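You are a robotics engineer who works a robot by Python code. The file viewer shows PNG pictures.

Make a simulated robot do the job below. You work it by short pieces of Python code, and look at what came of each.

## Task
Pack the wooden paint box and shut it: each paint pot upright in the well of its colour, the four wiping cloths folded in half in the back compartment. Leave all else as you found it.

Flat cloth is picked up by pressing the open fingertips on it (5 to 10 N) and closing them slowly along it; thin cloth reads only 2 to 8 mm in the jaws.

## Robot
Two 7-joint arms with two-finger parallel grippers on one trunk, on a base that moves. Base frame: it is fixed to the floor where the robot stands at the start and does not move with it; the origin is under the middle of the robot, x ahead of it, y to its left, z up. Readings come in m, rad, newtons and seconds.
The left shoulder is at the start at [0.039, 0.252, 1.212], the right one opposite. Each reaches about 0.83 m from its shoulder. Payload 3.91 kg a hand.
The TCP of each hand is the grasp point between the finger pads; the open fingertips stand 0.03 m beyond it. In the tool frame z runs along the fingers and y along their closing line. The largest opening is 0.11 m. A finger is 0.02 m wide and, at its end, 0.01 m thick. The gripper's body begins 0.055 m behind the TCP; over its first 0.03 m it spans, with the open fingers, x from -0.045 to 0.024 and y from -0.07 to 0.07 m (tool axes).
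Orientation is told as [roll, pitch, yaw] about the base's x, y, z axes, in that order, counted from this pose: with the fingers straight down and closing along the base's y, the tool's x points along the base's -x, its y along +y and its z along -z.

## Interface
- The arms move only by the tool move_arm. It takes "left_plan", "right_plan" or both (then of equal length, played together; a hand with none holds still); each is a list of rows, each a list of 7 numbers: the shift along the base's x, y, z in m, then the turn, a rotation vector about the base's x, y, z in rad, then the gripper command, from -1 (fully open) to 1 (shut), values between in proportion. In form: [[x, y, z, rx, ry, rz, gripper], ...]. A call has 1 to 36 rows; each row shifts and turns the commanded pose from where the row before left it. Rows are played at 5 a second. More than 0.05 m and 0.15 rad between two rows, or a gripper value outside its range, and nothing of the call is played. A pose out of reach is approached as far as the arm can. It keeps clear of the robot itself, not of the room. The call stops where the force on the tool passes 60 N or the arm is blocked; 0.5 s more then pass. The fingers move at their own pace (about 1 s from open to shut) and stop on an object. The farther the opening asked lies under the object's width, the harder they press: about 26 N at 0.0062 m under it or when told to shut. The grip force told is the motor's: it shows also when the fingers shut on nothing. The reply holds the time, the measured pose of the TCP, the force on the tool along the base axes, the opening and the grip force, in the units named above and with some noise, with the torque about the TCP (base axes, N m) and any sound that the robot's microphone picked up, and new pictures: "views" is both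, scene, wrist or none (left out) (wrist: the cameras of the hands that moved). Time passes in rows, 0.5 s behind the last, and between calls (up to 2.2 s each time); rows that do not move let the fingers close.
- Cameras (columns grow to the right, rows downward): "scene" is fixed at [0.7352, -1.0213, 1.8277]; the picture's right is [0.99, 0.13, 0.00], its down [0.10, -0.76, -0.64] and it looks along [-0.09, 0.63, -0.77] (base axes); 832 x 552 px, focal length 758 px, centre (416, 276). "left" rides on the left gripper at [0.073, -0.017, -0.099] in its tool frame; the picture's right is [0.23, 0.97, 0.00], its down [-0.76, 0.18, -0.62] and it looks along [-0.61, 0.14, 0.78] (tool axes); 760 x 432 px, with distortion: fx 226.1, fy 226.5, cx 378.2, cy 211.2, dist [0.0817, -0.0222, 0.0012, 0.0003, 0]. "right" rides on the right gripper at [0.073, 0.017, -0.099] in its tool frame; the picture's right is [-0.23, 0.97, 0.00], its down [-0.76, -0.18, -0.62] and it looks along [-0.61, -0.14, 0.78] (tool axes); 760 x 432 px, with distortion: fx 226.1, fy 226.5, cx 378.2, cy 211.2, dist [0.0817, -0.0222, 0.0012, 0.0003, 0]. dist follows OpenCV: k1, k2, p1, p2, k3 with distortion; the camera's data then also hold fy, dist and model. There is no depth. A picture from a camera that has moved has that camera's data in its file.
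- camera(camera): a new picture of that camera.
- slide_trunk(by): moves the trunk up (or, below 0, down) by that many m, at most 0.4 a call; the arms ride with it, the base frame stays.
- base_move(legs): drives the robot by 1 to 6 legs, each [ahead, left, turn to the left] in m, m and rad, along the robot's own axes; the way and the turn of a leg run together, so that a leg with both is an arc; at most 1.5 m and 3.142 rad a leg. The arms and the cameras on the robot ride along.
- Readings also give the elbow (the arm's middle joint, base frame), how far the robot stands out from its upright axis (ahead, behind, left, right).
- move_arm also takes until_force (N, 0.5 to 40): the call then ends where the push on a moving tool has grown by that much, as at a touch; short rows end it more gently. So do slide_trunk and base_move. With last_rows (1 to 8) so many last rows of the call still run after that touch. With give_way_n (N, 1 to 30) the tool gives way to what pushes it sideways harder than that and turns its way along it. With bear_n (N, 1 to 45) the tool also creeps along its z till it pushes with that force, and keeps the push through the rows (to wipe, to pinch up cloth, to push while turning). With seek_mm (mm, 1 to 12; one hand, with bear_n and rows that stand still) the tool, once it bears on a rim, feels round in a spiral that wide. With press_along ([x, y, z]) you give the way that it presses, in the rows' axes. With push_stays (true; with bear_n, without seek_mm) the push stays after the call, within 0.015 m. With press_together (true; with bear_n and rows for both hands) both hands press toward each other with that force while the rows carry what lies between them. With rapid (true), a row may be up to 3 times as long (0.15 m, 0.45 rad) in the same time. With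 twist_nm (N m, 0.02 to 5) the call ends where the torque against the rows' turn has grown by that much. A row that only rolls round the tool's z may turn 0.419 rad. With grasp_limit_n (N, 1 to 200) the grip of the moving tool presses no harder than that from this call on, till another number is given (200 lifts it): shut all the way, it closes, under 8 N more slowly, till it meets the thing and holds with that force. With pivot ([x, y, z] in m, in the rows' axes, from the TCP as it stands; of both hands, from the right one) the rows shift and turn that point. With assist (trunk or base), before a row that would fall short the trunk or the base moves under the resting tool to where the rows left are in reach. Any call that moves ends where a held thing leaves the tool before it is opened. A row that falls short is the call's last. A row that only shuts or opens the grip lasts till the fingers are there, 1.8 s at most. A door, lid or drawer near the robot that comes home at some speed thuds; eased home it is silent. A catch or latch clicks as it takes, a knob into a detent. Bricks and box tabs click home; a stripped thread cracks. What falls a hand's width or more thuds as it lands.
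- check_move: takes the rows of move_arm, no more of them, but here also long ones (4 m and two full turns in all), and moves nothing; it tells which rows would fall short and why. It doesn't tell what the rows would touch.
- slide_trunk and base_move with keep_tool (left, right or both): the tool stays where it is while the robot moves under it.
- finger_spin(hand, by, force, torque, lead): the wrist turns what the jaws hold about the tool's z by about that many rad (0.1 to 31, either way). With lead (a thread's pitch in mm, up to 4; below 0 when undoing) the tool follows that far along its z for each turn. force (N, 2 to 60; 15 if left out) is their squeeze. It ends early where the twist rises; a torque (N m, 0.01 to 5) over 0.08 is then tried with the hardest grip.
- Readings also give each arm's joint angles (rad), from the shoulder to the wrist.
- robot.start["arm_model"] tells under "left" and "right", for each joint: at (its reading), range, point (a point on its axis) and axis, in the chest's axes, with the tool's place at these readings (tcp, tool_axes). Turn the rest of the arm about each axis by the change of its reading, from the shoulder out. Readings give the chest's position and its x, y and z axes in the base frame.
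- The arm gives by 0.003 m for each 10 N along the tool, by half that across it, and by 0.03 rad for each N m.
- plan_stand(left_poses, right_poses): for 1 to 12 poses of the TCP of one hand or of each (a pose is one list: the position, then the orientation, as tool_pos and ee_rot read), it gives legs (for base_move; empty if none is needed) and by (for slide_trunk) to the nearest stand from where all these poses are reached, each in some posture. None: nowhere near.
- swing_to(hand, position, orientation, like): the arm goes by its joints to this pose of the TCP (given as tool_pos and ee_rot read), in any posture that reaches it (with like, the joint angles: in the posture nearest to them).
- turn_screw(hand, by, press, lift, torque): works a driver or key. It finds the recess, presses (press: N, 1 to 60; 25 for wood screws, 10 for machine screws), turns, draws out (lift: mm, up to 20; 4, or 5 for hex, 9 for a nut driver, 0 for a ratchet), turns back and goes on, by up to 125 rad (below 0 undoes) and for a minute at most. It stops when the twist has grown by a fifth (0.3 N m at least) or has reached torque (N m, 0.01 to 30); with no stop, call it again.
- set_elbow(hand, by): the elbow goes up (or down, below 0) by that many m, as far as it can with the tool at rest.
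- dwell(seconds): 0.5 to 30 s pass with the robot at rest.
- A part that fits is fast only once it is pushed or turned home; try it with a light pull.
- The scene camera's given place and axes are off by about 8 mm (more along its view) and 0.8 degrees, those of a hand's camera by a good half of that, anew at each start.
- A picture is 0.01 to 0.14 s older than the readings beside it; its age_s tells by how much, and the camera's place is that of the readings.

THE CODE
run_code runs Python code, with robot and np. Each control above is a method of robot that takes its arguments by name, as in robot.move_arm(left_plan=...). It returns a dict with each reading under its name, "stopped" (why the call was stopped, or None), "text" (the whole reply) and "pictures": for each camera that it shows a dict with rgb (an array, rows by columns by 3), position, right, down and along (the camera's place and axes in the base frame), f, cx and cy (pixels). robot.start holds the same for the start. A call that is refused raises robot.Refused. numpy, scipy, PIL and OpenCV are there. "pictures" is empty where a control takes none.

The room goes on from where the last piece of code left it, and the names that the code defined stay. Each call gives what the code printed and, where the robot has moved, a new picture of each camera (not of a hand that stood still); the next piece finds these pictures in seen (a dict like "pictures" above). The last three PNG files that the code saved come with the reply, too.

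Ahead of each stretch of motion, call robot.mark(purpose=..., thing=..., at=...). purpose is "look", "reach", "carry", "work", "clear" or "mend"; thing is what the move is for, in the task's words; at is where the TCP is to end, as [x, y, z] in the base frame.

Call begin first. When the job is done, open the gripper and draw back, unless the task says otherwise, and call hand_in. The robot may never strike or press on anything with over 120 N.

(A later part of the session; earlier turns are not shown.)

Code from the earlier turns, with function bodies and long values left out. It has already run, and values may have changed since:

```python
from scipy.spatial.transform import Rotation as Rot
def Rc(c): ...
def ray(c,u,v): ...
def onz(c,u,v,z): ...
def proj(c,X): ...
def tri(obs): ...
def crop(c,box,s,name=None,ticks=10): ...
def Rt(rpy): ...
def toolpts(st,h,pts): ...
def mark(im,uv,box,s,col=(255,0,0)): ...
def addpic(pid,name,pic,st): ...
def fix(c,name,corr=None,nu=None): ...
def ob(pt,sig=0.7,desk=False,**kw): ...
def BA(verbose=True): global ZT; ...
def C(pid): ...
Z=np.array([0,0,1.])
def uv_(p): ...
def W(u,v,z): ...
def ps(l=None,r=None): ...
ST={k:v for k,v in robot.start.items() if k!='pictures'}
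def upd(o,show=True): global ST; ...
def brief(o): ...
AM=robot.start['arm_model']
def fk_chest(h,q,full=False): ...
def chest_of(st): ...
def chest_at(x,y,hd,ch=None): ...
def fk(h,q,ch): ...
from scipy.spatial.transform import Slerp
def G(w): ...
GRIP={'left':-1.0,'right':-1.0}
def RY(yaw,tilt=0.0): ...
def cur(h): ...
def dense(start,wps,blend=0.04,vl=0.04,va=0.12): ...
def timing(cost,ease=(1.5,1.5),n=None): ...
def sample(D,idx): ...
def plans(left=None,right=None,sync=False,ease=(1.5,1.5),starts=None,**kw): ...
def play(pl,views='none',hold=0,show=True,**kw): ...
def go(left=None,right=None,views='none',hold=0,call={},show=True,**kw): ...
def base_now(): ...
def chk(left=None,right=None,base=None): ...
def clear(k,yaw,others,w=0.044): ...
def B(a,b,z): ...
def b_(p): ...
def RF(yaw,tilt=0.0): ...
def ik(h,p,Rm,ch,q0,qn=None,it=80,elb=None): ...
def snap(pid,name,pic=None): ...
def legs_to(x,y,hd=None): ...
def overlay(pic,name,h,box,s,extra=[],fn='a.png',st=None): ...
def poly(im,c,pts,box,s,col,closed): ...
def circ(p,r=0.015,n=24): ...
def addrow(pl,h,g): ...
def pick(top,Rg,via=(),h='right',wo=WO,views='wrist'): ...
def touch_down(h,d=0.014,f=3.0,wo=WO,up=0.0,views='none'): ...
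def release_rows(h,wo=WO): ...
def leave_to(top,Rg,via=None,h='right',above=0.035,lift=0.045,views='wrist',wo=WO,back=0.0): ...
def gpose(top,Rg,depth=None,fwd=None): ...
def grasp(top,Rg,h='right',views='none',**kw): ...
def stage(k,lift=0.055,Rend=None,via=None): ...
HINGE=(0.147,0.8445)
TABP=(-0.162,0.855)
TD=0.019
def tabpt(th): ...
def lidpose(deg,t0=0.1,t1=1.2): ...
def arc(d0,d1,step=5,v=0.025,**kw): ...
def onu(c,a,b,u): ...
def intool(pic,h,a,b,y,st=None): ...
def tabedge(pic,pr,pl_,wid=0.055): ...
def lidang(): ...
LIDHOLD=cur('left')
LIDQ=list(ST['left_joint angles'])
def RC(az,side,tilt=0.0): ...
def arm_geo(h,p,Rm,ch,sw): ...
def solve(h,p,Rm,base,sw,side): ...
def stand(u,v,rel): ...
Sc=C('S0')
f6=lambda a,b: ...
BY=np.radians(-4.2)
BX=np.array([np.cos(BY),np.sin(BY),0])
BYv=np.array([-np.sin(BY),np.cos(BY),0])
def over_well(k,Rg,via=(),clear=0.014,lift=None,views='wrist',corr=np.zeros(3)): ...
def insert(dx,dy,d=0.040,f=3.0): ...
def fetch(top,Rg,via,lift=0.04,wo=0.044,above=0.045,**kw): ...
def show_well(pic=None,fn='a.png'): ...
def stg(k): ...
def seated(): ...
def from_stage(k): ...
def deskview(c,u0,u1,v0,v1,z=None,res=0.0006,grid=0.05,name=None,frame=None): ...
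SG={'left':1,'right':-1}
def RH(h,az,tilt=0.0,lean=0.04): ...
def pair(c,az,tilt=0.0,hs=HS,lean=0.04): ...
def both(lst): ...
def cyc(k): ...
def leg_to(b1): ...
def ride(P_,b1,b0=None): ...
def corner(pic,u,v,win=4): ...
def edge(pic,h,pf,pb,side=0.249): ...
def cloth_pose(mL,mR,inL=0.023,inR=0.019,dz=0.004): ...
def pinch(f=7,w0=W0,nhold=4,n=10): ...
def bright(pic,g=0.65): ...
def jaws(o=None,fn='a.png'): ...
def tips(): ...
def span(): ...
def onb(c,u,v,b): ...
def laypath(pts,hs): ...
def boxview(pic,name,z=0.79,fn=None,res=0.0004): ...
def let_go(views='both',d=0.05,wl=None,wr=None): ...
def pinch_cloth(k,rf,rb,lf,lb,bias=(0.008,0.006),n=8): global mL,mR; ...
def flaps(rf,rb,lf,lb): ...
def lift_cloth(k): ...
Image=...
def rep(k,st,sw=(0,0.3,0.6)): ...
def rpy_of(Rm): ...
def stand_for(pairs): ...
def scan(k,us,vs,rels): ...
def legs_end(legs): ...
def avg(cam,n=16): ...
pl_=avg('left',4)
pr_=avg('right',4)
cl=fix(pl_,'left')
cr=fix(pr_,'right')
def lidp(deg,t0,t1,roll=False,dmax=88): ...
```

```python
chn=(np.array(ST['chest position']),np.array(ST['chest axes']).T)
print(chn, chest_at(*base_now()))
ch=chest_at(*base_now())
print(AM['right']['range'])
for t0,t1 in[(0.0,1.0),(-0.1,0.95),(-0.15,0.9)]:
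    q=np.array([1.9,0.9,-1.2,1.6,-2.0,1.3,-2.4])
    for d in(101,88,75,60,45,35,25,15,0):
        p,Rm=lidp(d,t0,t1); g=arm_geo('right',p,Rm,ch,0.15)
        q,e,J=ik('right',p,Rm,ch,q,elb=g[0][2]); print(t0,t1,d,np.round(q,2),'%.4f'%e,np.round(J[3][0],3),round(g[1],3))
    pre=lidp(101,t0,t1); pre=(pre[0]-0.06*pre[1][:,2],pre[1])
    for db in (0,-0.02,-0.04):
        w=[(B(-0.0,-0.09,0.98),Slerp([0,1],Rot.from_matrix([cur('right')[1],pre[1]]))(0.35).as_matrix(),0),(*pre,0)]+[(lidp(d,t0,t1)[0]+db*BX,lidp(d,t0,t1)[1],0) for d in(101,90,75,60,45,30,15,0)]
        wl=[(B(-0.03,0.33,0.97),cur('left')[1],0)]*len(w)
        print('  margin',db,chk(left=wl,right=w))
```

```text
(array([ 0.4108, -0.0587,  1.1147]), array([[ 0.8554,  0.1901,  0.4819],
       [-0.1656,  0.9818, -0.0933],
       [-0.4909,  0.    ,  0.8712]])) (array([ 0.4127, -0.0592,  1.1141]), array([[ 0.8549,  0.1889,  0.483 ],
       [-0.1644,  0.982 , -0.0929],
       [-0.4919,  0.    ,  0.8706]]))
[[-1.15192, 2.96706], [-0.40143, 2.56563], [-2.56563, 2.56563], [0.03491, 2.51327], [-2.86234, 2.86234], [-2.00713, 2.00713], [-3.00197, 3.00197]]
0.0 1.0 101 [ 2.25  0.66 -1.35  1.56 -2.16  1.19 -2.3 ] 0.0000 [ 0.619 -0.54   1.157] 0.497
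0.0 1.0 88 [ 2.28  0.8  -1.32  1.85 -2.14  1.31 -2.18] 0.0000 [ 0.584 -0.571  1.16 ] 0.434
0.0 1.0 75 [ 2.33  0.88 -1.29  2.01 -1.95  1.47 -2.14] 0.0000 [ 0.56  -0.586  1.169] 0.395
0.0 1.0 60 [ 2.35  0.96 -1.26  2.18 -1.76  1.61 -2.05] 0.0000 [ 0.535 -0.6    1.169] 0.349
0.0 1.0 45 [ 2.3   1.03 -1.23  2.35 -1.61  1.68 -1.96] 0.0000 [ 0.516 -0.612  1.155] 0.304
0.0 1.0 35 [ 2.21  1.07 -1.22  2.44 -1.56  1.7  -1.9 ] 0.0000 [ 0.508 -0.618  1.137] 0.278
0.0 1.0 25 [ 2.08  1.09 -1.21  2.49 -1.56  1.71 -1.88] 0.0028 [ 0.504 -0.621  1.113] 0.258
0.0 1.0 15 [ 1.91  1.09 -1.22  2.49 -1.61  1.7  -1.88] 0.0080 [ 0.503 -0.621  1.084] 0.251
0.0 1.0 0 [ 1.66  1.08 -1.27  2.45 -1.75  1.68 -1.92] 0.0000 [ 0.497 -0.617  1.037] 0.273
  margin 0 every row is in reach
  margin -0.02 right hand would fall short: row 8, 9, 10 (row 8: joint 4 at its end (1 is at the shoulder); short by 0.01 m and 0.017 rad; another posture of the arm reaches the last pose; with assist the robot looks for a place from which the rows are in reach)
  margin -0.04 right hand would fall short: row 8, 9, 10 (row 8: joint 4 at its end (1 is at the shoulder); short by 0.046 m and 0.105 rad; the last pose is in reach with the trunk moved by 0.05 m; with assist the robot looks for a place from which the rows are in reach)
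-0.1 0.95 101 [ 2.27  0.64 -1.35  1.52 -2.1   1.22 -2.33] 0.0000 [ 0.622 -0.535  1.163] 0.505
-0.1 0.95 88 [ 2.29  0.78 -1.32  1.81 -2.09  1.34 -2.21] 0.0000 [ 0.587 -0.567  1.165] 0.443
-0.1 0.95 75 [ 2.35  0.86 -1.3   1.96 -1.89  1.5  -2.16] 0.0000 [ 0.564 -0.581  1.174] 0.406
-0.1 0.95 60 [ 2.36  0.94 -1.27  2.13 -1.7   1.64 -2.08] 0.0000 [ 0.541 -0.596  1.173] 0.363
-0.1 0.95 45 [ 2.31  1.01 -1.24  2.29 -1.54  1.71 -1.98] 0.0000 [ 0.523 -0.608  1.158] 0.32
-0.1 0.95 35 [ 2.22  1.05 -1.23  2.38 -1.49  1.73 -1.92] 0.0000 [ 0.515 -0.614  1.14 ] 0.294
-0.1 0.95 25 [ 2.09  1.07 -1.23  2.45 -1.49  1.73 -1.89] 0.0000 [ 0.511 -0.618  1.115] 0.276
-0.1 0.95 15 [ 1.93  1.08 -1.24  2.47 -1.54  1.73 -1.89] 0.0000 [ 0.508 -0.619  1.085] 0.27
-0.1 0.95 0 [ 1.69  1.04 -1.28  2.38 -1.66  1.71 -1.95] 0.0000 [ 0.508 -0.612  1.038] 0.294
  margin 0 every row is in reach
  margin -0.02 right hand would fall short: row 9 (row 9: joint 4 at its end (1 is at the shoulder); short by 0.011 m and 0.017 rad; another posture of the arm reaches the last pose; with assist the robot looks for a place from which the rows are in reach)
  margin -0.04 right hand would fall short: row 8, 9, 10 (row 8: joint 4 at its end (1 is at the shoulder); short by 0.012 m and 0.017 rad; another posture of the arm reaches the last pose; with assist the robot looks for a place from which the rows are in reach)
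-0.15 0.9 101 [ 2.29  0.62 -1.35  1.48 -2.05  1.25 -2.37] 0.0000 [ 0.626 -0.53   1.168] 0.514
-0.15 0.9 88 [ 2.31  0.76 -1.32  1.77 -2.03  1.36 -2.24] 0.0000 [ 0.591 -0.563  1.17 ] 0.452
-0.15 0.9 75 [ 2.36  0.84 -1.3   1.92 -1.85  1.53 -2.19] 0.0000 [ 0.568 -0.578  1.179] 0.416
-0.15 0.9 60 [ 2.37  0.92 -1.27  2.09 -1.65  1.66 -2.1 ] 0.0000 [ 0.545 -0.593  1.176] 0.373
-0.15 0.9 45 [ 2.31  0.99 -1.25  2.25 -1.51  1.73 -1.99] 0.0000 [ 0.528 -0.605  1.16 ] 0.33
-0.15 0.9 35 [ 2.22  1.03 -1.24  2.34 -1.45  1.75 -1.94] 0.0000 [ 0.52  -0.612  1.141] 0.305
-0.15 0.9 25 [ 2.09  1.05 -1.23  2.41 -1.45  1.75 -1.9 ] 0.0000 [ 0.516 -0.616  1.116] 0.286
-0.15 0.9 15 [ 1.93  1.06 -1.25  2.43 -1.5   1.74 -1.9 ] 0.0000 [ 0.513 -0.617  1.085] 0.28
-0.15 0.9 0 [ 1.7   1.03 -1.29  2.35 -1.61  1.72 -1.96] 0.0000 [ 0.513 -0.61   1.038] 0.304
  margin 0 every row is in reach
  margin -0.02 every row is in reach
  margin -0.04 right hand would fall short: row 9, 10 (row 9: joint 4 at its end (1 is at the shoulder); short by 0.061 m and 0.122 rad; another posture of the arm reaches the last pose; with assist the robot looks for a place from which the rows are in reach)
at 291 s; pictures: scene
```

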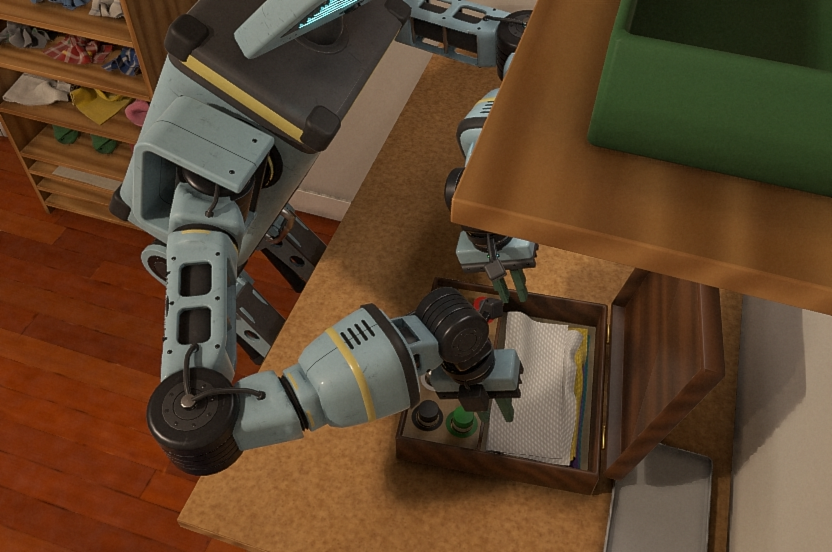

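```python
from scipy.interpolate import PchipInterpolator
pitch=PchipInterpolator([-5,0,15,25,45,60,75,88,101,110],[-0.15,-0.15,-0.12,-0.03,0.27,0.52,0.75,0.92,1.0,1.0])
OFF=np.zeros(3)
def lp(deg):
    Rg=RY(BY,float(pitch(deg))); return tabpt(np.radians(deg))+OFF-TD*Rg[:,2],Rg
q=np.array([1.9,0.9,-1.2,1.6,-2.0,1.3,-2.4])
for d in(101,88,75,60,45,35,25,15,8,0):
    p,Rm=lp(d); g=arm_geo('right',p,Rm,ch,0.15); q,e,J=ik('right',p,Rm,ch,q,elb=g[0][2]); print(d,np.round(q,2),'%.4f'%e,round(g[1],3))
pre=lp(101); pre=(pre[0]-0.065*pre[1][:,2],pre[1])
sl=Slerp([0,1],Rot.from_matrix([cur('right')[1],pre[1]]))
wr=[(B(-0.012,-0.098,0.975),sl(0.15).as_matrix(),G(0.04),0.03),(B(0.05,-0.035,1.13),sl(0.68).as_matrix(),G(0.076),0.04),(*pre,G(0.076),0.03)]
RL=RH('left',BY+0.25,0.15)
wl=[(B(-0.022,0.17,0.945),Slerp([0,1],Rot.from_matrix([cur('left')[1],RL]))(0.25).as_matrix(),G(0.03),0.035),(B(-0.10,0.40,0.98),RL,-1,0.04)]
for db in(0,-0.025):
    w=wr+[(lp(d)[0]+db*BX,lp(d)[1],0) for d in(101,90,75,60,45,30,15,0)]
    print(chk(left=wl+[wl[-1]]*(len(w)-2),right=w))
pl=plans(left=wl,right=wr); print(len(pl['left']),len(pl['right']))
pp={h:cur(h)[0]+np.cumsum(np.array(pl[h])[:,:3],0) for h in SG}
print(np.round(np.c_[[b_(p) for p in pp['right']],[b_(p) for p in pp['left']],np.linalg.norm(pp['left']-pp['right'],axis=1)],3))
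```

```text
101 [ 2.25  0.66 -1.35  1.56 -2.16  1.19 -2.3 ] 0.0000 0.497
88 [ 2.3   0.77 -1.32  1.79 -2.05  1.35 -2.23] 0.0000 0.448
75 [ 2.36  0.84 -1.3   1.93 -1.85  1.53 -2.19] 0.0000 0.415
60 [ 2.38  0.9  -1.28  2.06 -1.62  1.68 -2.11] 0.0000 0.383
45 [ 2.32  0.95 -1.27  2.16 -1.42  1.78 -2.02] 0.0000 0.354
35 [ 2.23  0.97 -1.26  2.23 -1.34  1.81 -1.97] 0.0000 0.337
25 [ 2.1   1.   -1.26  2.28 -1.33  1.82 -1.94] 0.0000 0.322
15 [ 1.94  1.01 -1.27  2.32 -1.39  1.8  -1.93] 0.0000 0.311
8 [ 1.83  1.03 -1.28  2.35 -1.48  1.77 -1.94] 0.0000 0.304
0 [ 1.7   1.03 -1.29  2.35 -1.61  1.72 -1.96] 0.0000 0.304
every row is in reach
every row is in reach
16 16
[[-0.017 -0.108  0.917 -0.018  0.116  0.911  0.225]
 [-0.015 -0.104  0.944 -0.019  0.131  0.92   0.236]
 [-0.01  -0.097  0.972 -0.02   0.148  0.931  0.249]
 [-0.004 -0.09   0.994 -0.023  0.165  0.939  0.262]
 [ 0.004 -0.082  1.014 -0.028  0.185  0.946  0.277]
 [ 0.012 -0.074  1.035 -0.034  0.206  0.95   0.296]
 [ 0.02  -0.065  1.055 -0.041  0.227  0.954  0.315]
 [ 0.028 -0.057  1.076 -0.048  0.248  0.957  0.336]
 [ 0.036 -0.049  1.096 -0.056  0.269  0.96   0.358]
 [ 0.046 -0.041  1.115 -0.063  0.29   0.963  0.38 ]
 [ 0.06  -0.033  1.132 -0.07   0.311  0.966  0.403]
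 [ 0.078 -0.025  1.148 -0.077  0.332  0.97   0.427]
 [ 0.099 -0.017  1.161 -0.084  0.353  0.973  0.453]
 [ 0.12  -0.009  1.175 -0.091  0.374  0.976  0.48 ]
 [ 0.139 -0.002  1.187 -0.098  0.393  0.979  0.505]
 [ 0.146  0.001  1.191 -0.1    0.4    0.98   0.514]]
at 291 s; pictures: scene
```

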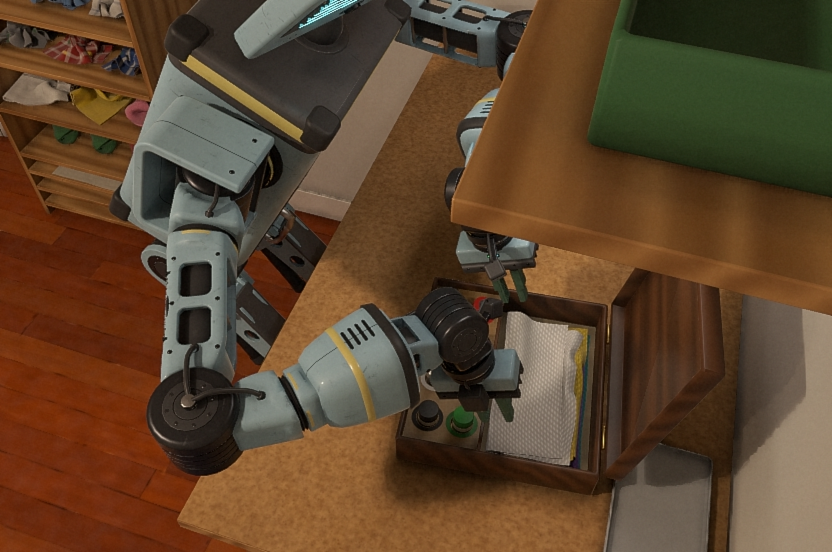

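```python
robot.mark(purpose='reach',thing='lid of the paint box',at=lp(101)[0].tolist())
o=play(pl,'both')
pr_=avg('right',4); pr_['rgb']=pr_['rgb'].astype(np.uint8)
c=fix(pr_,'right'); print(np.round(proj(c,tabpt(np.radians(101))),1))
crop(bright(pr_,0.7),(260,60,500,260),4,'a.png')
q=avg('scene',6); q['rgb']=q['rgb'].astype(np.uint8); crop(q,(385,265,645,505),4,'b.png')
```

```text
t 295.5 stopped None
  left [0.7397, 0.0428, 0.9796] [-0.148, 0.042, 1.742] F [0.0, 0.3, 0.5] open 0.1075 0.0 q [2.244, 0.791, -1.491, 2.429, -1.503, 1.637, 0.435] el [0.7641, 0.3491, 1.1481]
  right [0.9564, -0.3721, 1.1911] [-0.007, -1.0, -0.066] F [-0.4, -0.4, -0.3] open 0.0758 0.0 q [2.279, 0.733, -1.26, 1.731, -2.122, 1.335, -2.267] el [0.5959, -0.5569, 1.1659]
   ["left joints allow a turn about the tool's z of: [3.316, -2.443]", "right joints allow a turn about the tool's z of: [5.934, -0.873]"]
[[375.8 143.4]]
at 296 s; pictures: scene, right, left, a.png, b.png
```

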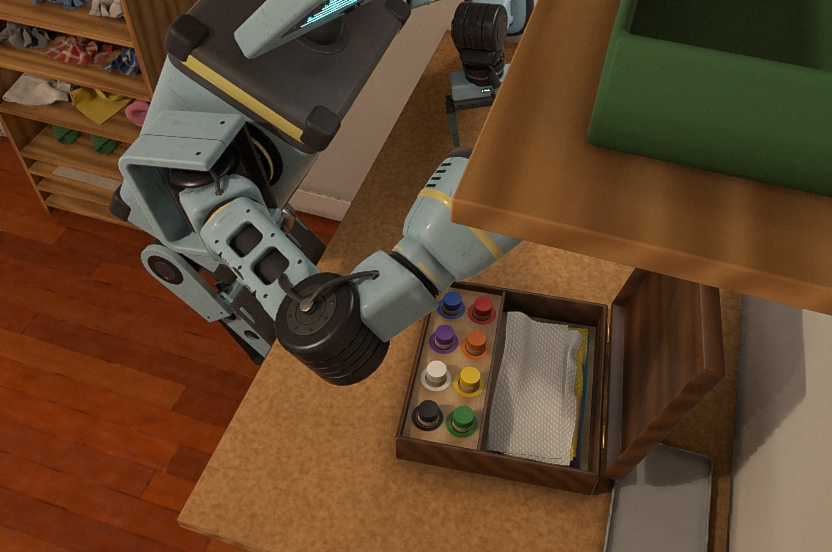

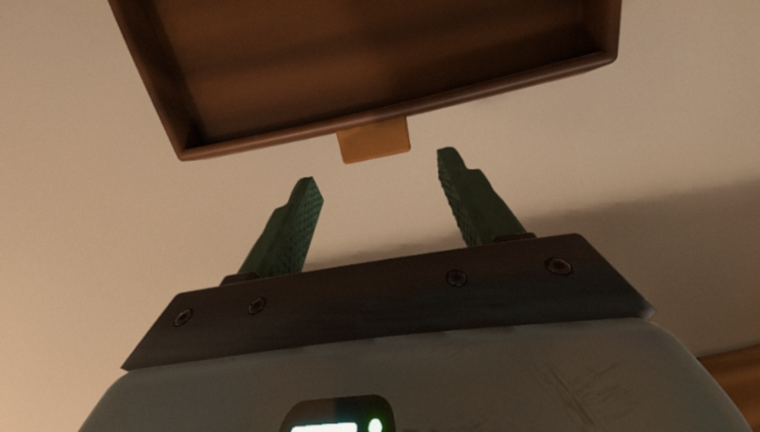

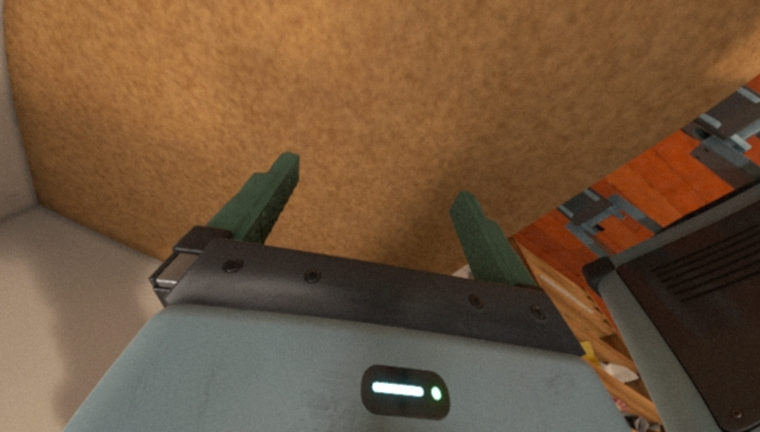

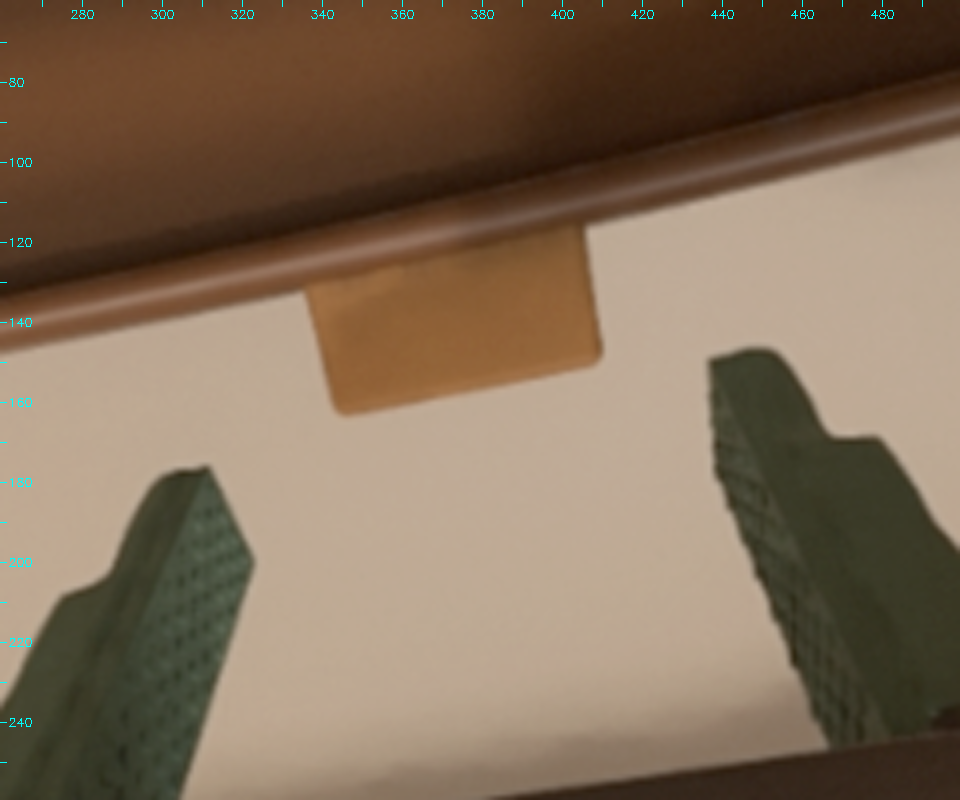

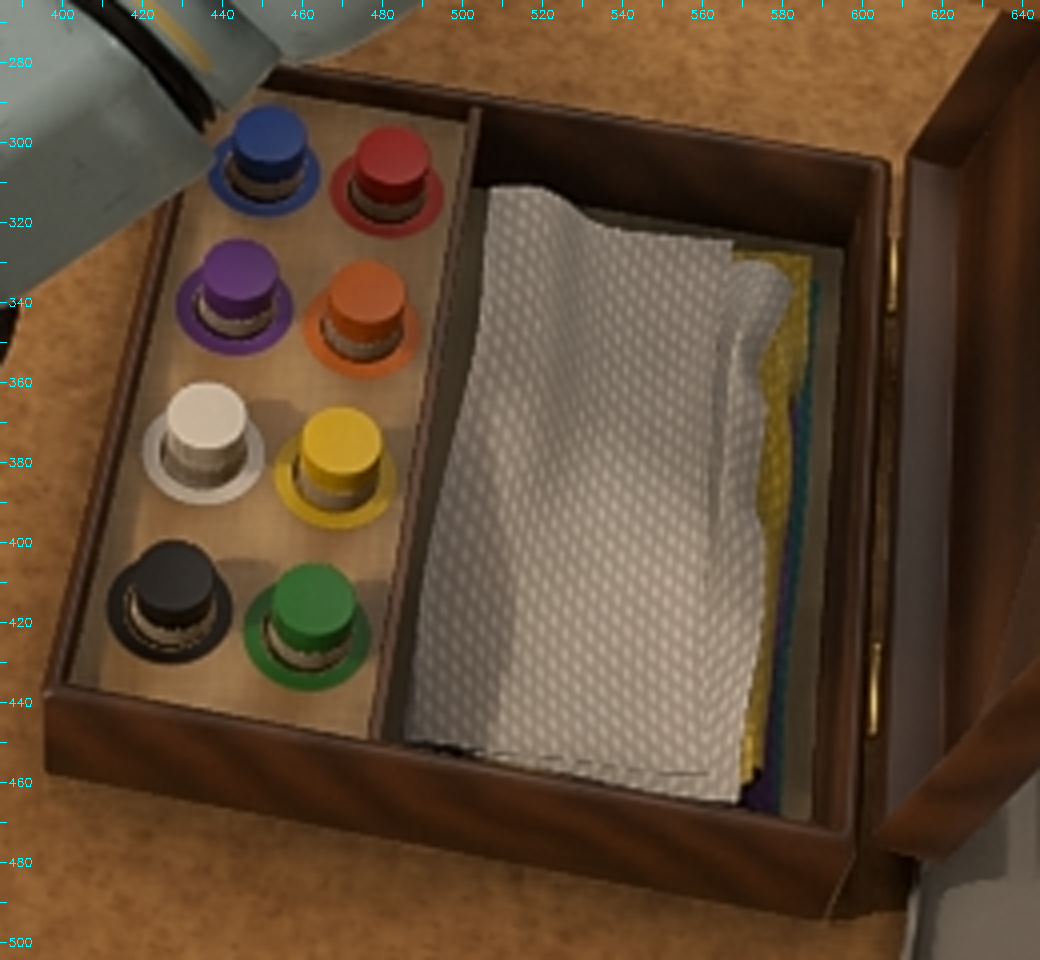

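```python
def edge_in_tool(pic,h,p1,p2,wid):
    c=fix(pic,h); p,Rm=cur(h); o,r1=ray(c,*p1); _,r2=ray(c,*p2)
    s=np.linalg.lstsq(np.c_[-r1,r2],wid*BYv,rcond=None)[0]
    return o+r1*s[0],o+r2*s[1]
for wid in(0.055,0.056):
    A,Bk=edge_in_tool(pr_,'right',(344,164),(410.5,150),wid); m=(A+Bk)/2; print(wid,b_(A),b_(Bk),b_(m), np.hypot(b_(m)[0]-HINGE[0],b_(m)[2]-HINGE[1]), np.degrees(np.arctan2(b_(m)[2]-HINGE[1],HINGE[0]-b_(m)[0]))-1.95)
A,Bk=edge_in_tool(pr_,'right',(179,161.5),(619.5,61),0.307); m=(A+Bk)/2; print('lid rim',b_(A),b_(Bk),b_(m),np.hypot(b_(m)[0]-HINGE[0],b_(m)[2]-HINGE[1]), np.degrees(np.arctan2(b_(m)[2]-HINGE[1],HINGE[0]-b_(m)[0])))
def lidpt(a,b,z,deg):
    th=np.radians(deg); a-=HINGE[0]; z-=HINGE[1]
    return B(HINGE[0]+a*np.cos(th)+z*np.sin(th),b,HINGE[1]-a*np.sin(th)+z*np.cos(th))
ex=[np.array([lidpt(a,b,z,101) for a,b,z in L]) for L in([(-0.144,-0.154,0.8445),(-0.144,0.154,0.8445),(0,0.154,0.8445),(0,-0.154,0.8445)],[(-0.144,-0.028,0.855),(-0.144,0.028,0.855),(-0.172,0.028,0.855),(-0.172,-0.028,0.855)])]
overlay(bright(pr_,0.7),'right','right',(150,0,650,260),3,ex)
sc=avg('scene',6); sc['rgb']=sc['rgb'].astype(np.uint8)
im=crop(bright(sc,0.7),(580,240,760,500),4,None,20)
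poly(im,Sc,np.array([lidpt(a,-0.154,z,101) for a,z in[(0.144,0.8445),(-0.144,0.8445),(-0.144,0.867),(0.144,0.867)]]),(580,240,760,500),4,(0,255,0),True); Image.fromarray(im).save('b.png')
```

```text
0.055 [ 0.215  -0.0282  1.1567] [0.215  0.0268 1.1569] [ 0.215  -0.0007  1.1568] 0.3195811334486232 100.33197344972727
0.056 [ 0.2183 -0.029   1.1562] [0.2184 0.027  1.1564] [ 0.2184 -0.001   1.1563] 0.3198486053809054 100.94126459597236
lid rim [ 0.1981 -0.1525  1.1325] [0.1989 0.1545 1.1352] [0.1985 0.001  1.1339] 0.2939191415364052 100.10032069121701
at 296 s; pictures: a.png, b.png
```

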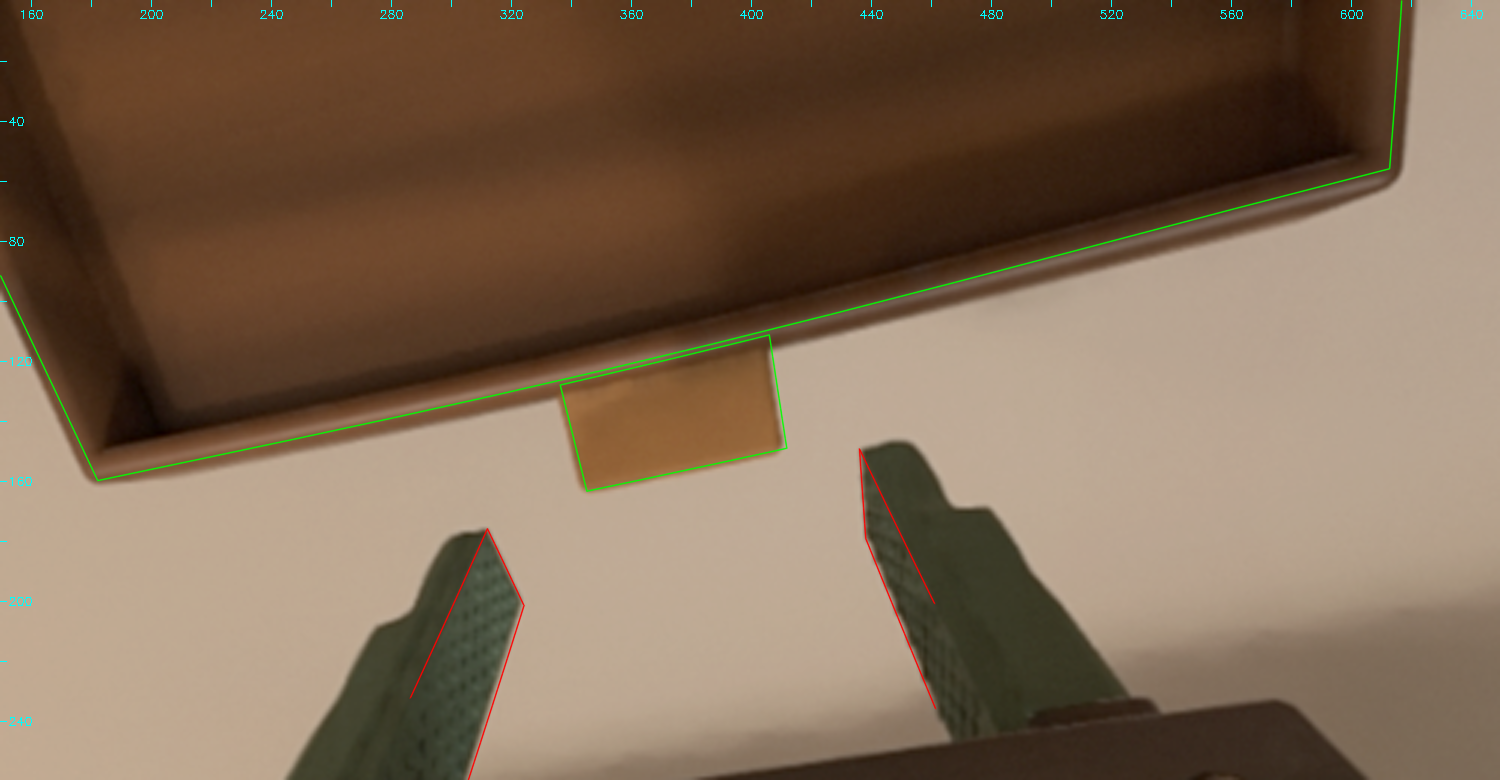

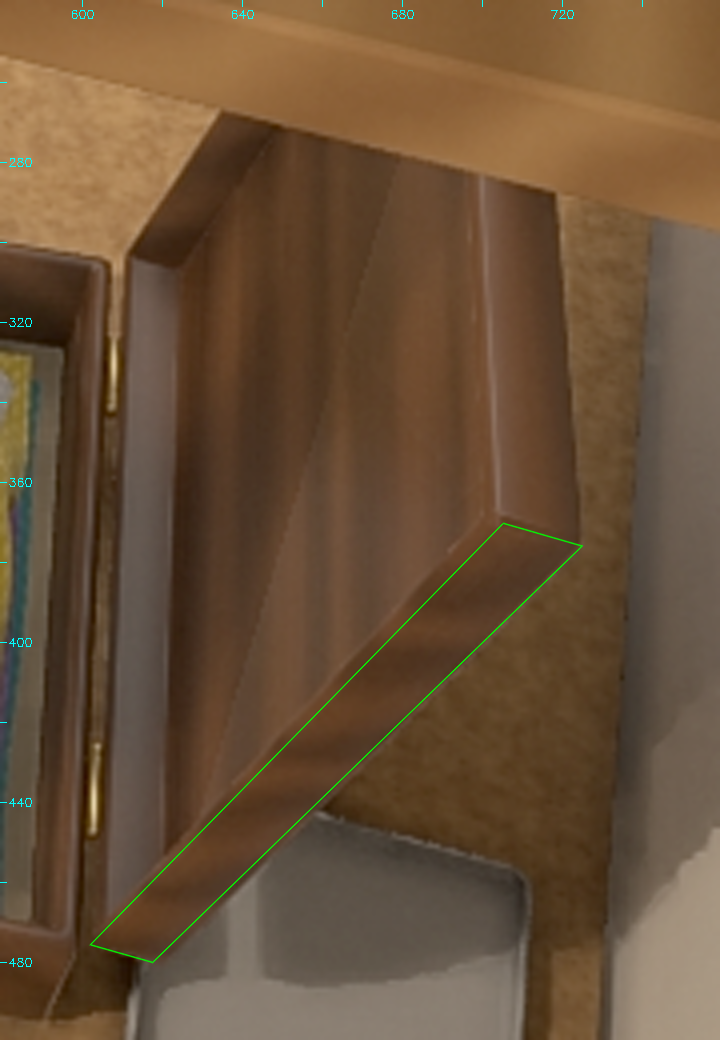

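```python
OFF=-0.0013*BYv+0.001*Z
D0=100.7
pl=plans(right=[(*lp(D0),G(0.072),0.018)])
o=play(pl,'none')
if not o['stopped']:
    robot.mark(purpose='work',thing='lid of the paint box',at=lp(0)[0].tolist())
    o=play({'right':[[0]*6+[G(0.058)],[0]*6+[G(0.04)],[0]*6+[G(0.04)]]},'wrist',grasp_limit_n=12)
    pr_=robot.camera(camera='right')['pictures']['right']; crop(bright(pr_,0.7),(260,60,500,280),4,'a.png')
```

```text
t 296.8 stopped None
  left [0.7397, 0.0428, 0.9796] [-0.148, 0.042, 1.742] F [0.4, 0.1, 0.4] open 0.1075 0.0 q [2.244, 0.791, -1.491, 2.429, -1.503, 1.637, 0.435] el [0.7641, 0.3491, 1.1481]
  right [1.0094, -0.3776, 1.1571] [-0.003, -1.0, -0.072] F [-0.2, -0.3, -0.2] open 0.0727 0.1 q [2.215, 0.653, -1.295, 1.557, -2.182, 1.213, -2.323] el [0.6192, -0.5381, 1.15]
   ["right joints allow a turn about the tool's z of: [5.934, -0.698]"]
t 298.4 stopped None
  left [0.7397, 0.0425, 0.9796] [-0.148, 0.042, 1.742] F [0.2, 0.1, 0.3] open 0.1075 0.1 q [2.244, 0.791, -1.491, 2.429, -1.503, 1.637, 0.435] el [0.7641, 0.3491, 1.1481]
  right [1.0095, -0.3781, 1.1572] [0.009, -0.998, -0.082] F [0.1, -2.7, 0.2] open 0.056 9.9 q [2.215, 0.653, -1.293, 1.555, -2.18, 1.213, -2.32] el [0.6192, -0.5381, 1.15]
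   ["right joints allow a turn about the tool's z of: [5.934, -0.698]"]
at 298 s; pictures: scene, right, a.png
```

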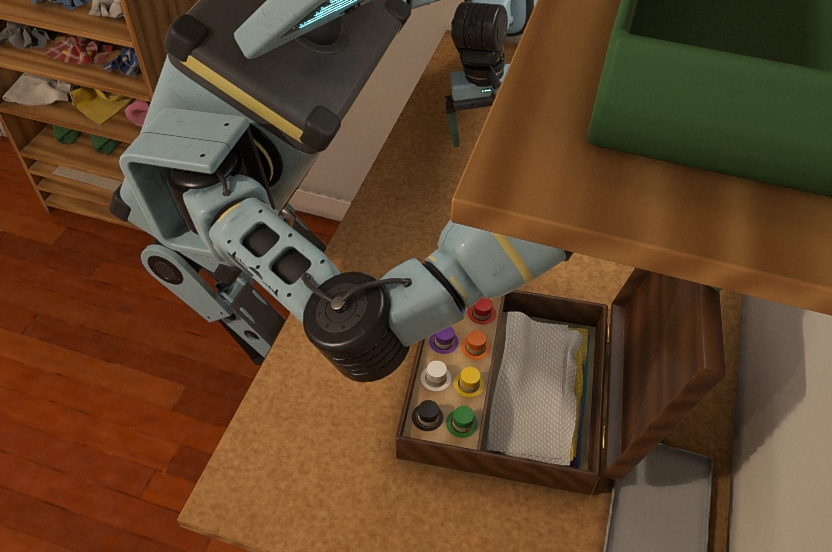

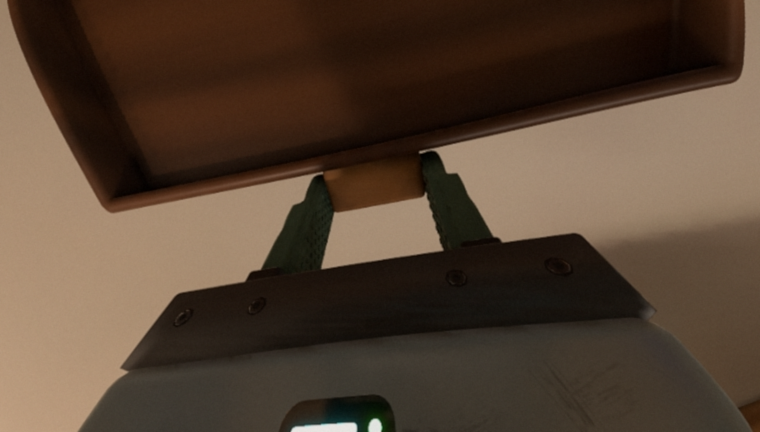

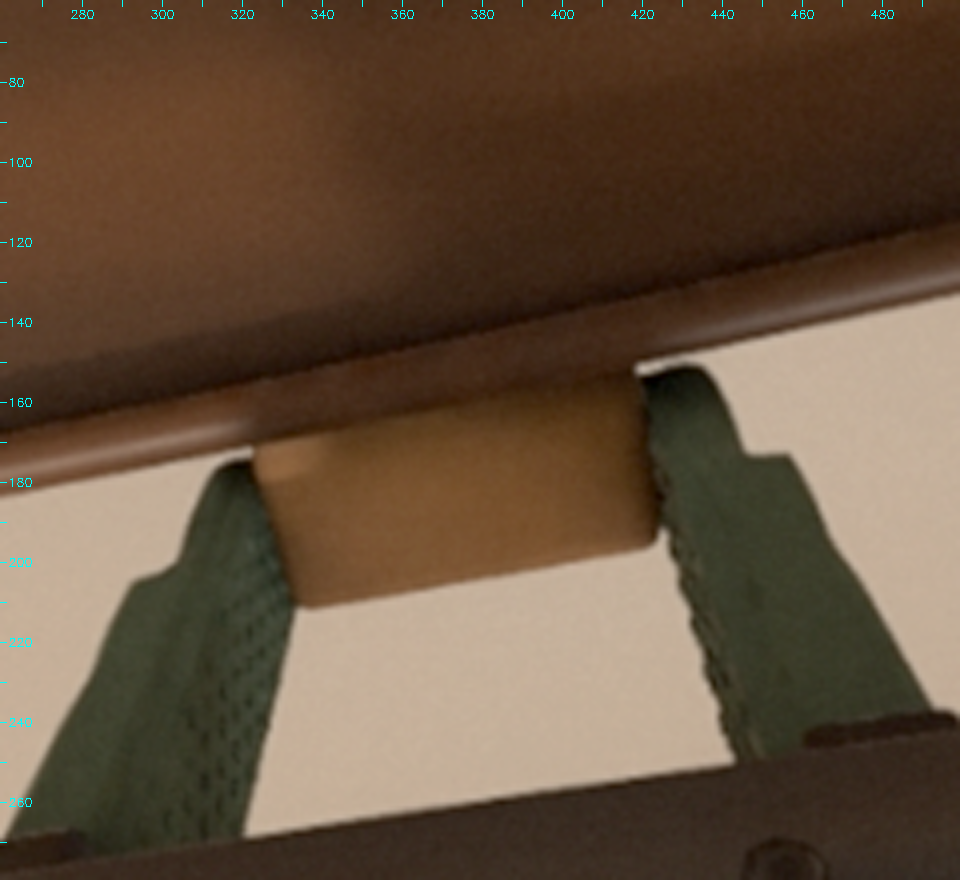

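```python
OFF=-0.0028*BYv+0.001*Z
w=[(*lp(d),GRIP['right'],0.023) for d in np.linspace(D0,9,20)[1:]]
t=chk(right=w); print(t)
pl=plans(right=w,blend=0.01,ease=(2.5,3)); print(len(pl['right']))
if 'every row' in t:
    o=play(pl,'wrist',hold=1)
    pr_=robot.camera(camera='right')['pictures']['right']
    ex=[np.array([lidpt(a,b,z,9) for a,b,z in L]) for L in([(-0.144,-0.154,0.8445),(-0.144,0.154,0.8445),(-0.144,0.154,0.867),(-0.144,-0.154,0.867)],[(-0.144,-0.028,0.855),(-0.144,0.028,0.855),(-0.172,0.028,0.855),(-0.172,-0.028,0.855)])]
    overlay(bright(pr_,0.7),'right','right',(200,40,560,300),4,ex)
```

```text
every row is in reach
24
t 303.6 stopped None
  left [0.7401, 0.043, 0.9792] [-0.148, 0.042, 1.742] F [0.3, -0.1, 0.4] open 0.1075 0.0 q [2.239, 0.791, -1.494, 2.429, -1.508, 1.634, 0.435] el [0.7631, 0.3489, 1.1489]
  right [0.6588, -0.3524, 0.9234] [-0.002, 0.129, -0.073] F [5.8, 2.6, -1.9] open 0.056 10.0 q [1.983, 1.044, -1.44, 2.339, -1.457, 1.688, -1.957] el [0.5171, -0.614, 1.092]
   ["right joints allow a turn about the tool's z of: [4.887, -1.047]"]
at 304 s; pictures: scene, right, a.png
```

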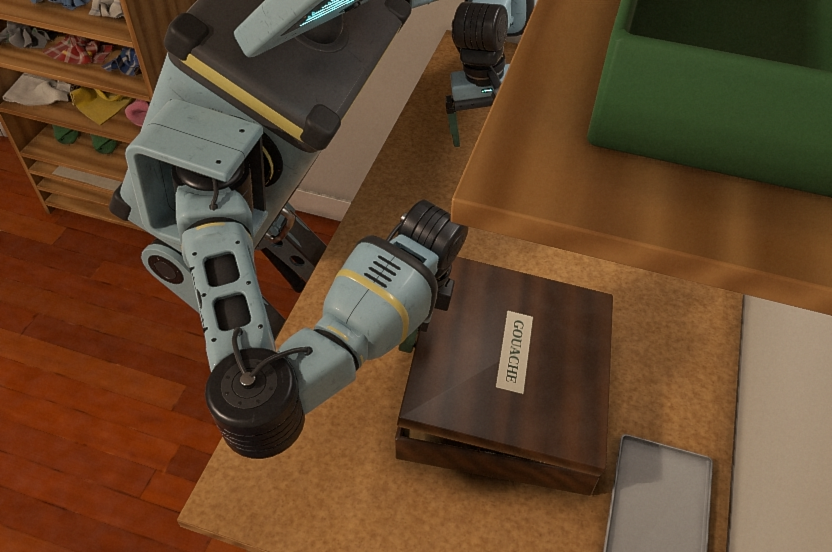

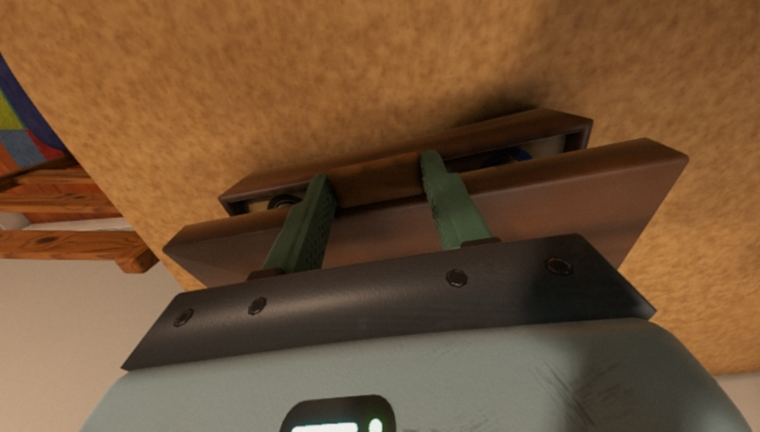

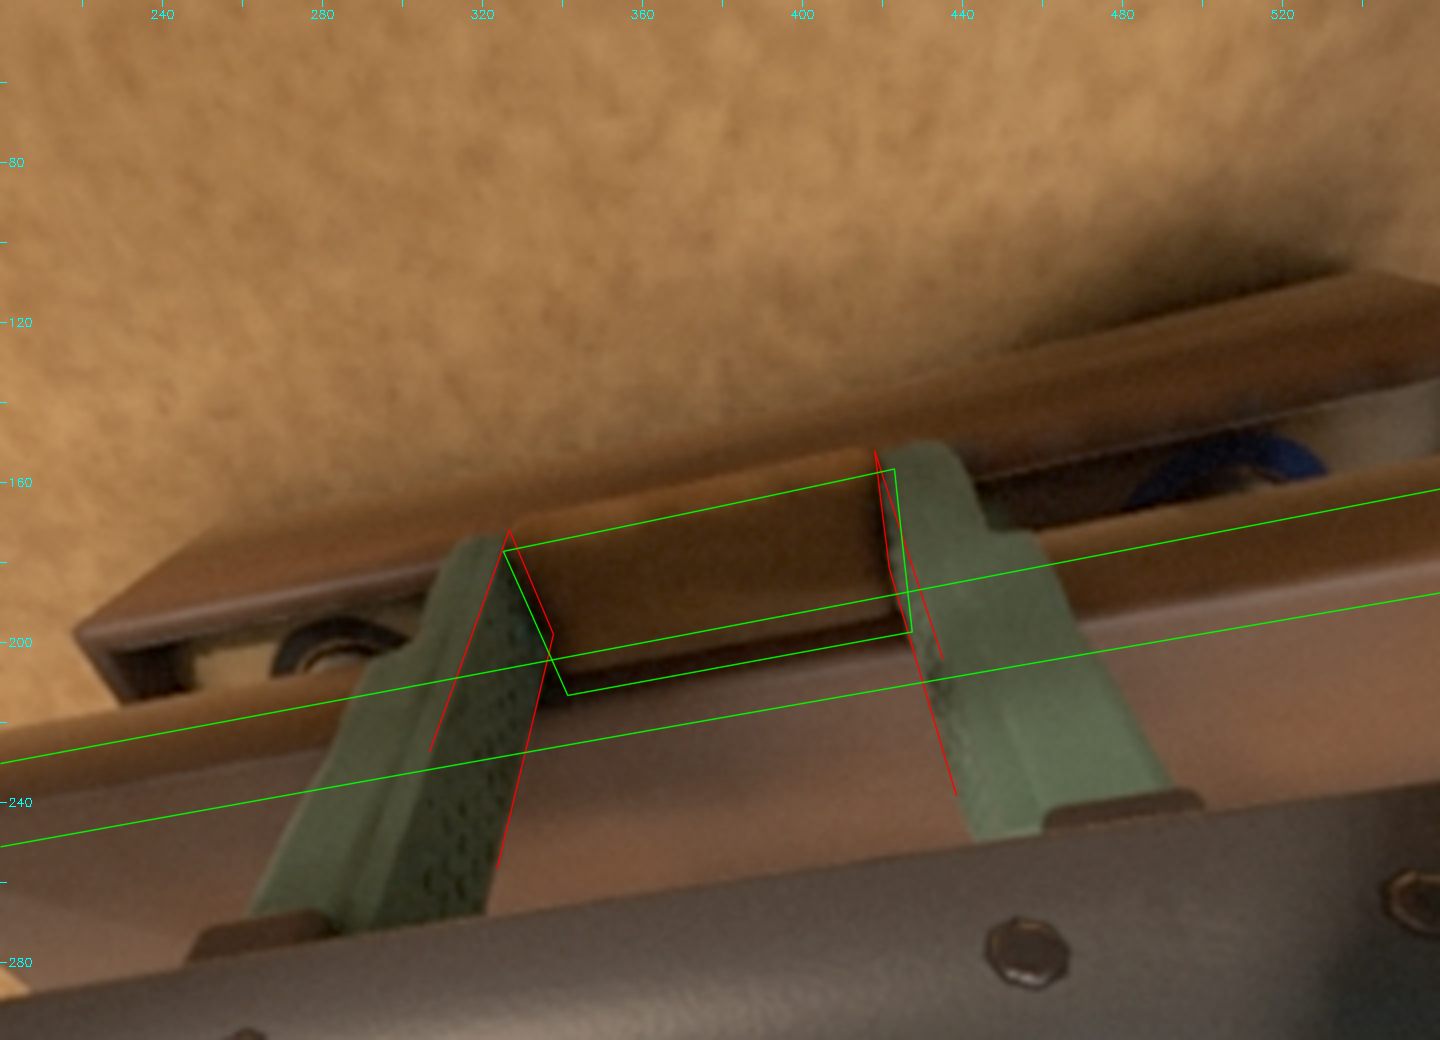

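```python
OFF=-0.002*BYv+0.001*Z+0.001*BX
w=[(*lp(d),GRIP['right'],v) for d,v in[(6,0.005),(3,0.005),(1.5,0.003),(-0.4,0.002)]]
pl=plans(right=w,blend=0.003,ease=(1,1)); print(len(pl['right']))
o=play(pl,'wrist',until_force=3.5)
print(o['text'][:900]); print(b_(cur('right')[0]+TD*cur('right')[1][:,2]))
sc=avg('scene',6); sc['rgb']=sc['rgb'].astype(np.uint8); crop(bright(sc,0.7),(380,400,640,510),5,'b.png')
```

```text
16
t 305.5 stopped stopped in row 7 (right hand): the force on the tool changed by as much as was asked; the commanded pose now lies on the row's line, as far along as the tool got
  left [0.74, 0.0427, 0.9794] [-0.148, 0.042, 1.742] F [0.2, 0.1, 0.3] open 0.1075 0.0 q [2.239, 0.791, -1.494, 2.429, -1.508, 1.635, 0.435] el [0.7631, 0.3489, 1.1489]
  right [0.6555, -0.3522, 0.9026] [0.003, 0.147, -0.075] F [3.8, -0.9, -1.4] open 0.056 10.6 q [1.93, 1.047, -1.461, 2.337, -1.503, 1.662, -1.963] el [0.515, -0.614, 1.0808]
   ["right joints allow a turn about the tool's z of: [4.887, -1.047]", "stopped in row 7 (right hand): the force on the tool changed by as much as was asked; the commanded pose now lies on the row's line, as far along as the tool got"]
time: 305.5
left_tool_pos: [0.74, 0.0427, 0.9794]
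left_ee_rot: [-0.148, 0.042, 1.742]
left_force: [0.2, 0.1, 0.3]
left_moment: [0.0, 0.05, -0.02]
left_opening: 0.1075
left_grasp_force: 0.0
left_joint angles: [2.239, 0.791, -1.494, 2.429, -1.508, 1.635, 0.435]
left_elbow: [0.7631, 0.3489, 1.1489]
right_tool_pos: [0.6555, -0.3522, 0.9026]
right_ee_rot: [0.003, 0.147, -0.075]
right_force: [3.8, -0.9, -1.4]
right_moment: [0.04, -0.23, -0.01]
right_opening: 0.056
right_grasp_force: 10.6
right_joint angles: [1.93, 1.047, -1.461, 2.337, -1.503, 1.662, -1.963]
right_elbow: [0.515, -0.614, 1.0808]
right joints allow a turn about the tool's z of: [4.887, -1.047]
trunk travel left (down, up): [-0.371, 0.143]
robot x, y, heading: [0.3608, -0.0492, -0.19]
stands out: [0.42, 0.3, 0.53, 0.59]
chest position: [0.4109, -0.0588, 1.1165]
chest axes: [[0.8563, -0.1658, -0.4892], [0.1902, 0.9817, 0.0001], [0
[-0.1585 -0.0014  0.8838]
at 306 s; pictures: scene, right, b.png
```

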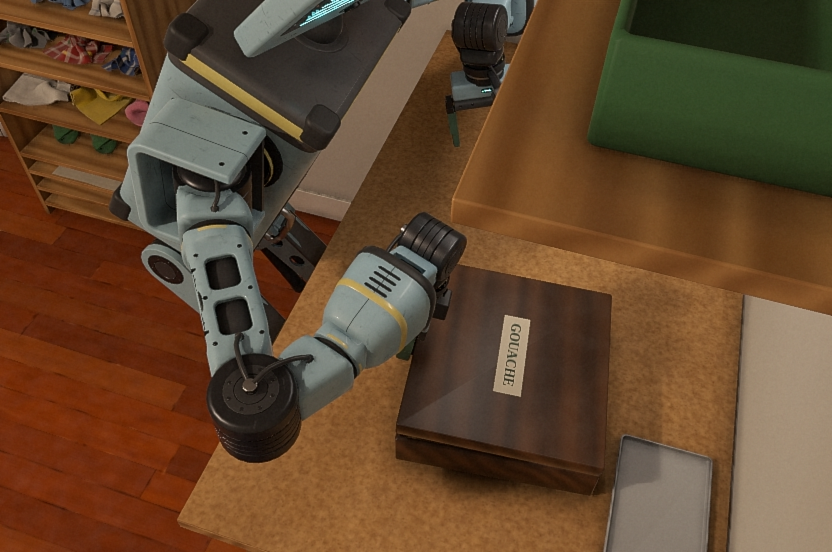

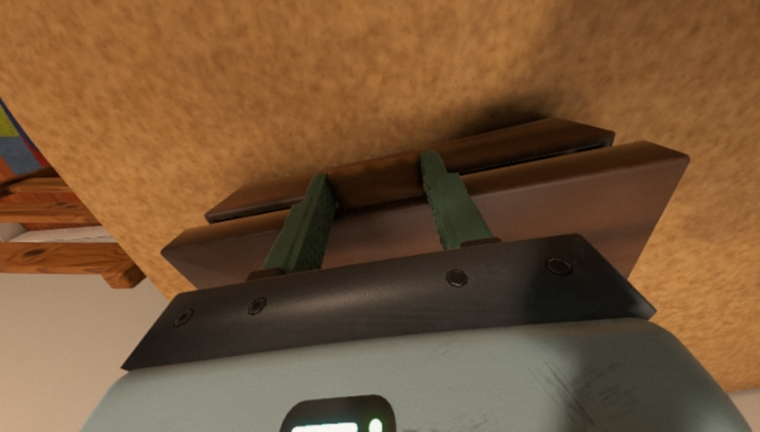

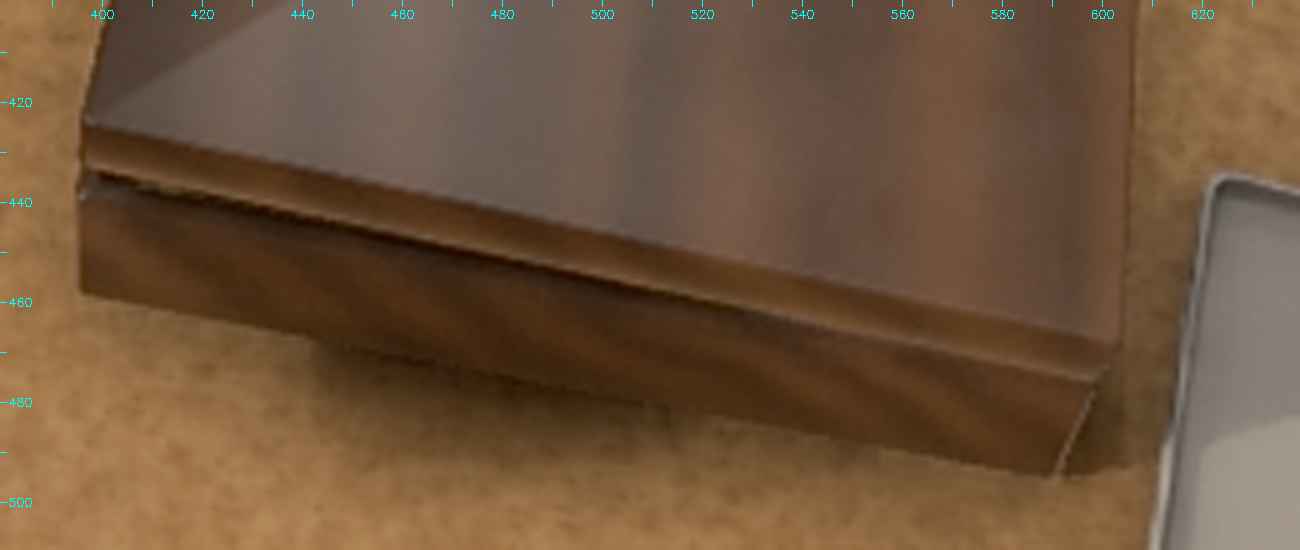

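```python
d=-0.0030*Z-0.00015*BX
rows=[[*d,0,0,0,GRIP['right']]]*5+[[*(d*0.6),0,0,0,GRIP['right']]]*8
o=play({'right':rows},'wrist',until_force=5)
print(b_(cur('right')[0]+TD*cur('right')[1][:,2]),[l for l in o['text'].split('\n') if 'sound' in l or 'hear' in l])
sc=avg('scene',6); sc['rgb']=sc['rgb'].astype(np.uint8); crop(bright(sc,0.7),(380,400,640,510),5,'b.png')
```

```text
t 307.8 stopped stopped in row 9 (right hand): the force on the tool changed by as much as was asked; the commanded pose now lies on the row's line, as far along as the tool got
  left [0.7399, 0.0429, 0.9794] [-0.148, 0.042, 1.742] F [0.3, 0.1, 0.4] open 0.1075 0.1 q [2.239, 0.791, -1.494, 2.429, -1.508, 1.635, 0.435] el [0.7631, 0.3489, 1.1489]
  right [0.654, -0.3522, 0.8864] [-0.002, 0.15, -0.075] F [1.8, 0.6, -1.6] open 0.056 10.3 q [1.894, 1.044, -1.478, 2.334, -1.55, 1.644, -1.967] el [0.514, -0.613, 1.073]
   ["right joints allow a turn about the tool's z of: [4.887, -1.047]", "stopped in row 9 (right hand): the force on the tool changed by as much as was asked; the commanded pose now lies on the row's line, as far along as the tool got"]
[-0.16   -0.0016  0.8676] []
at 308 s; pictures: scene, right, b.png
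```

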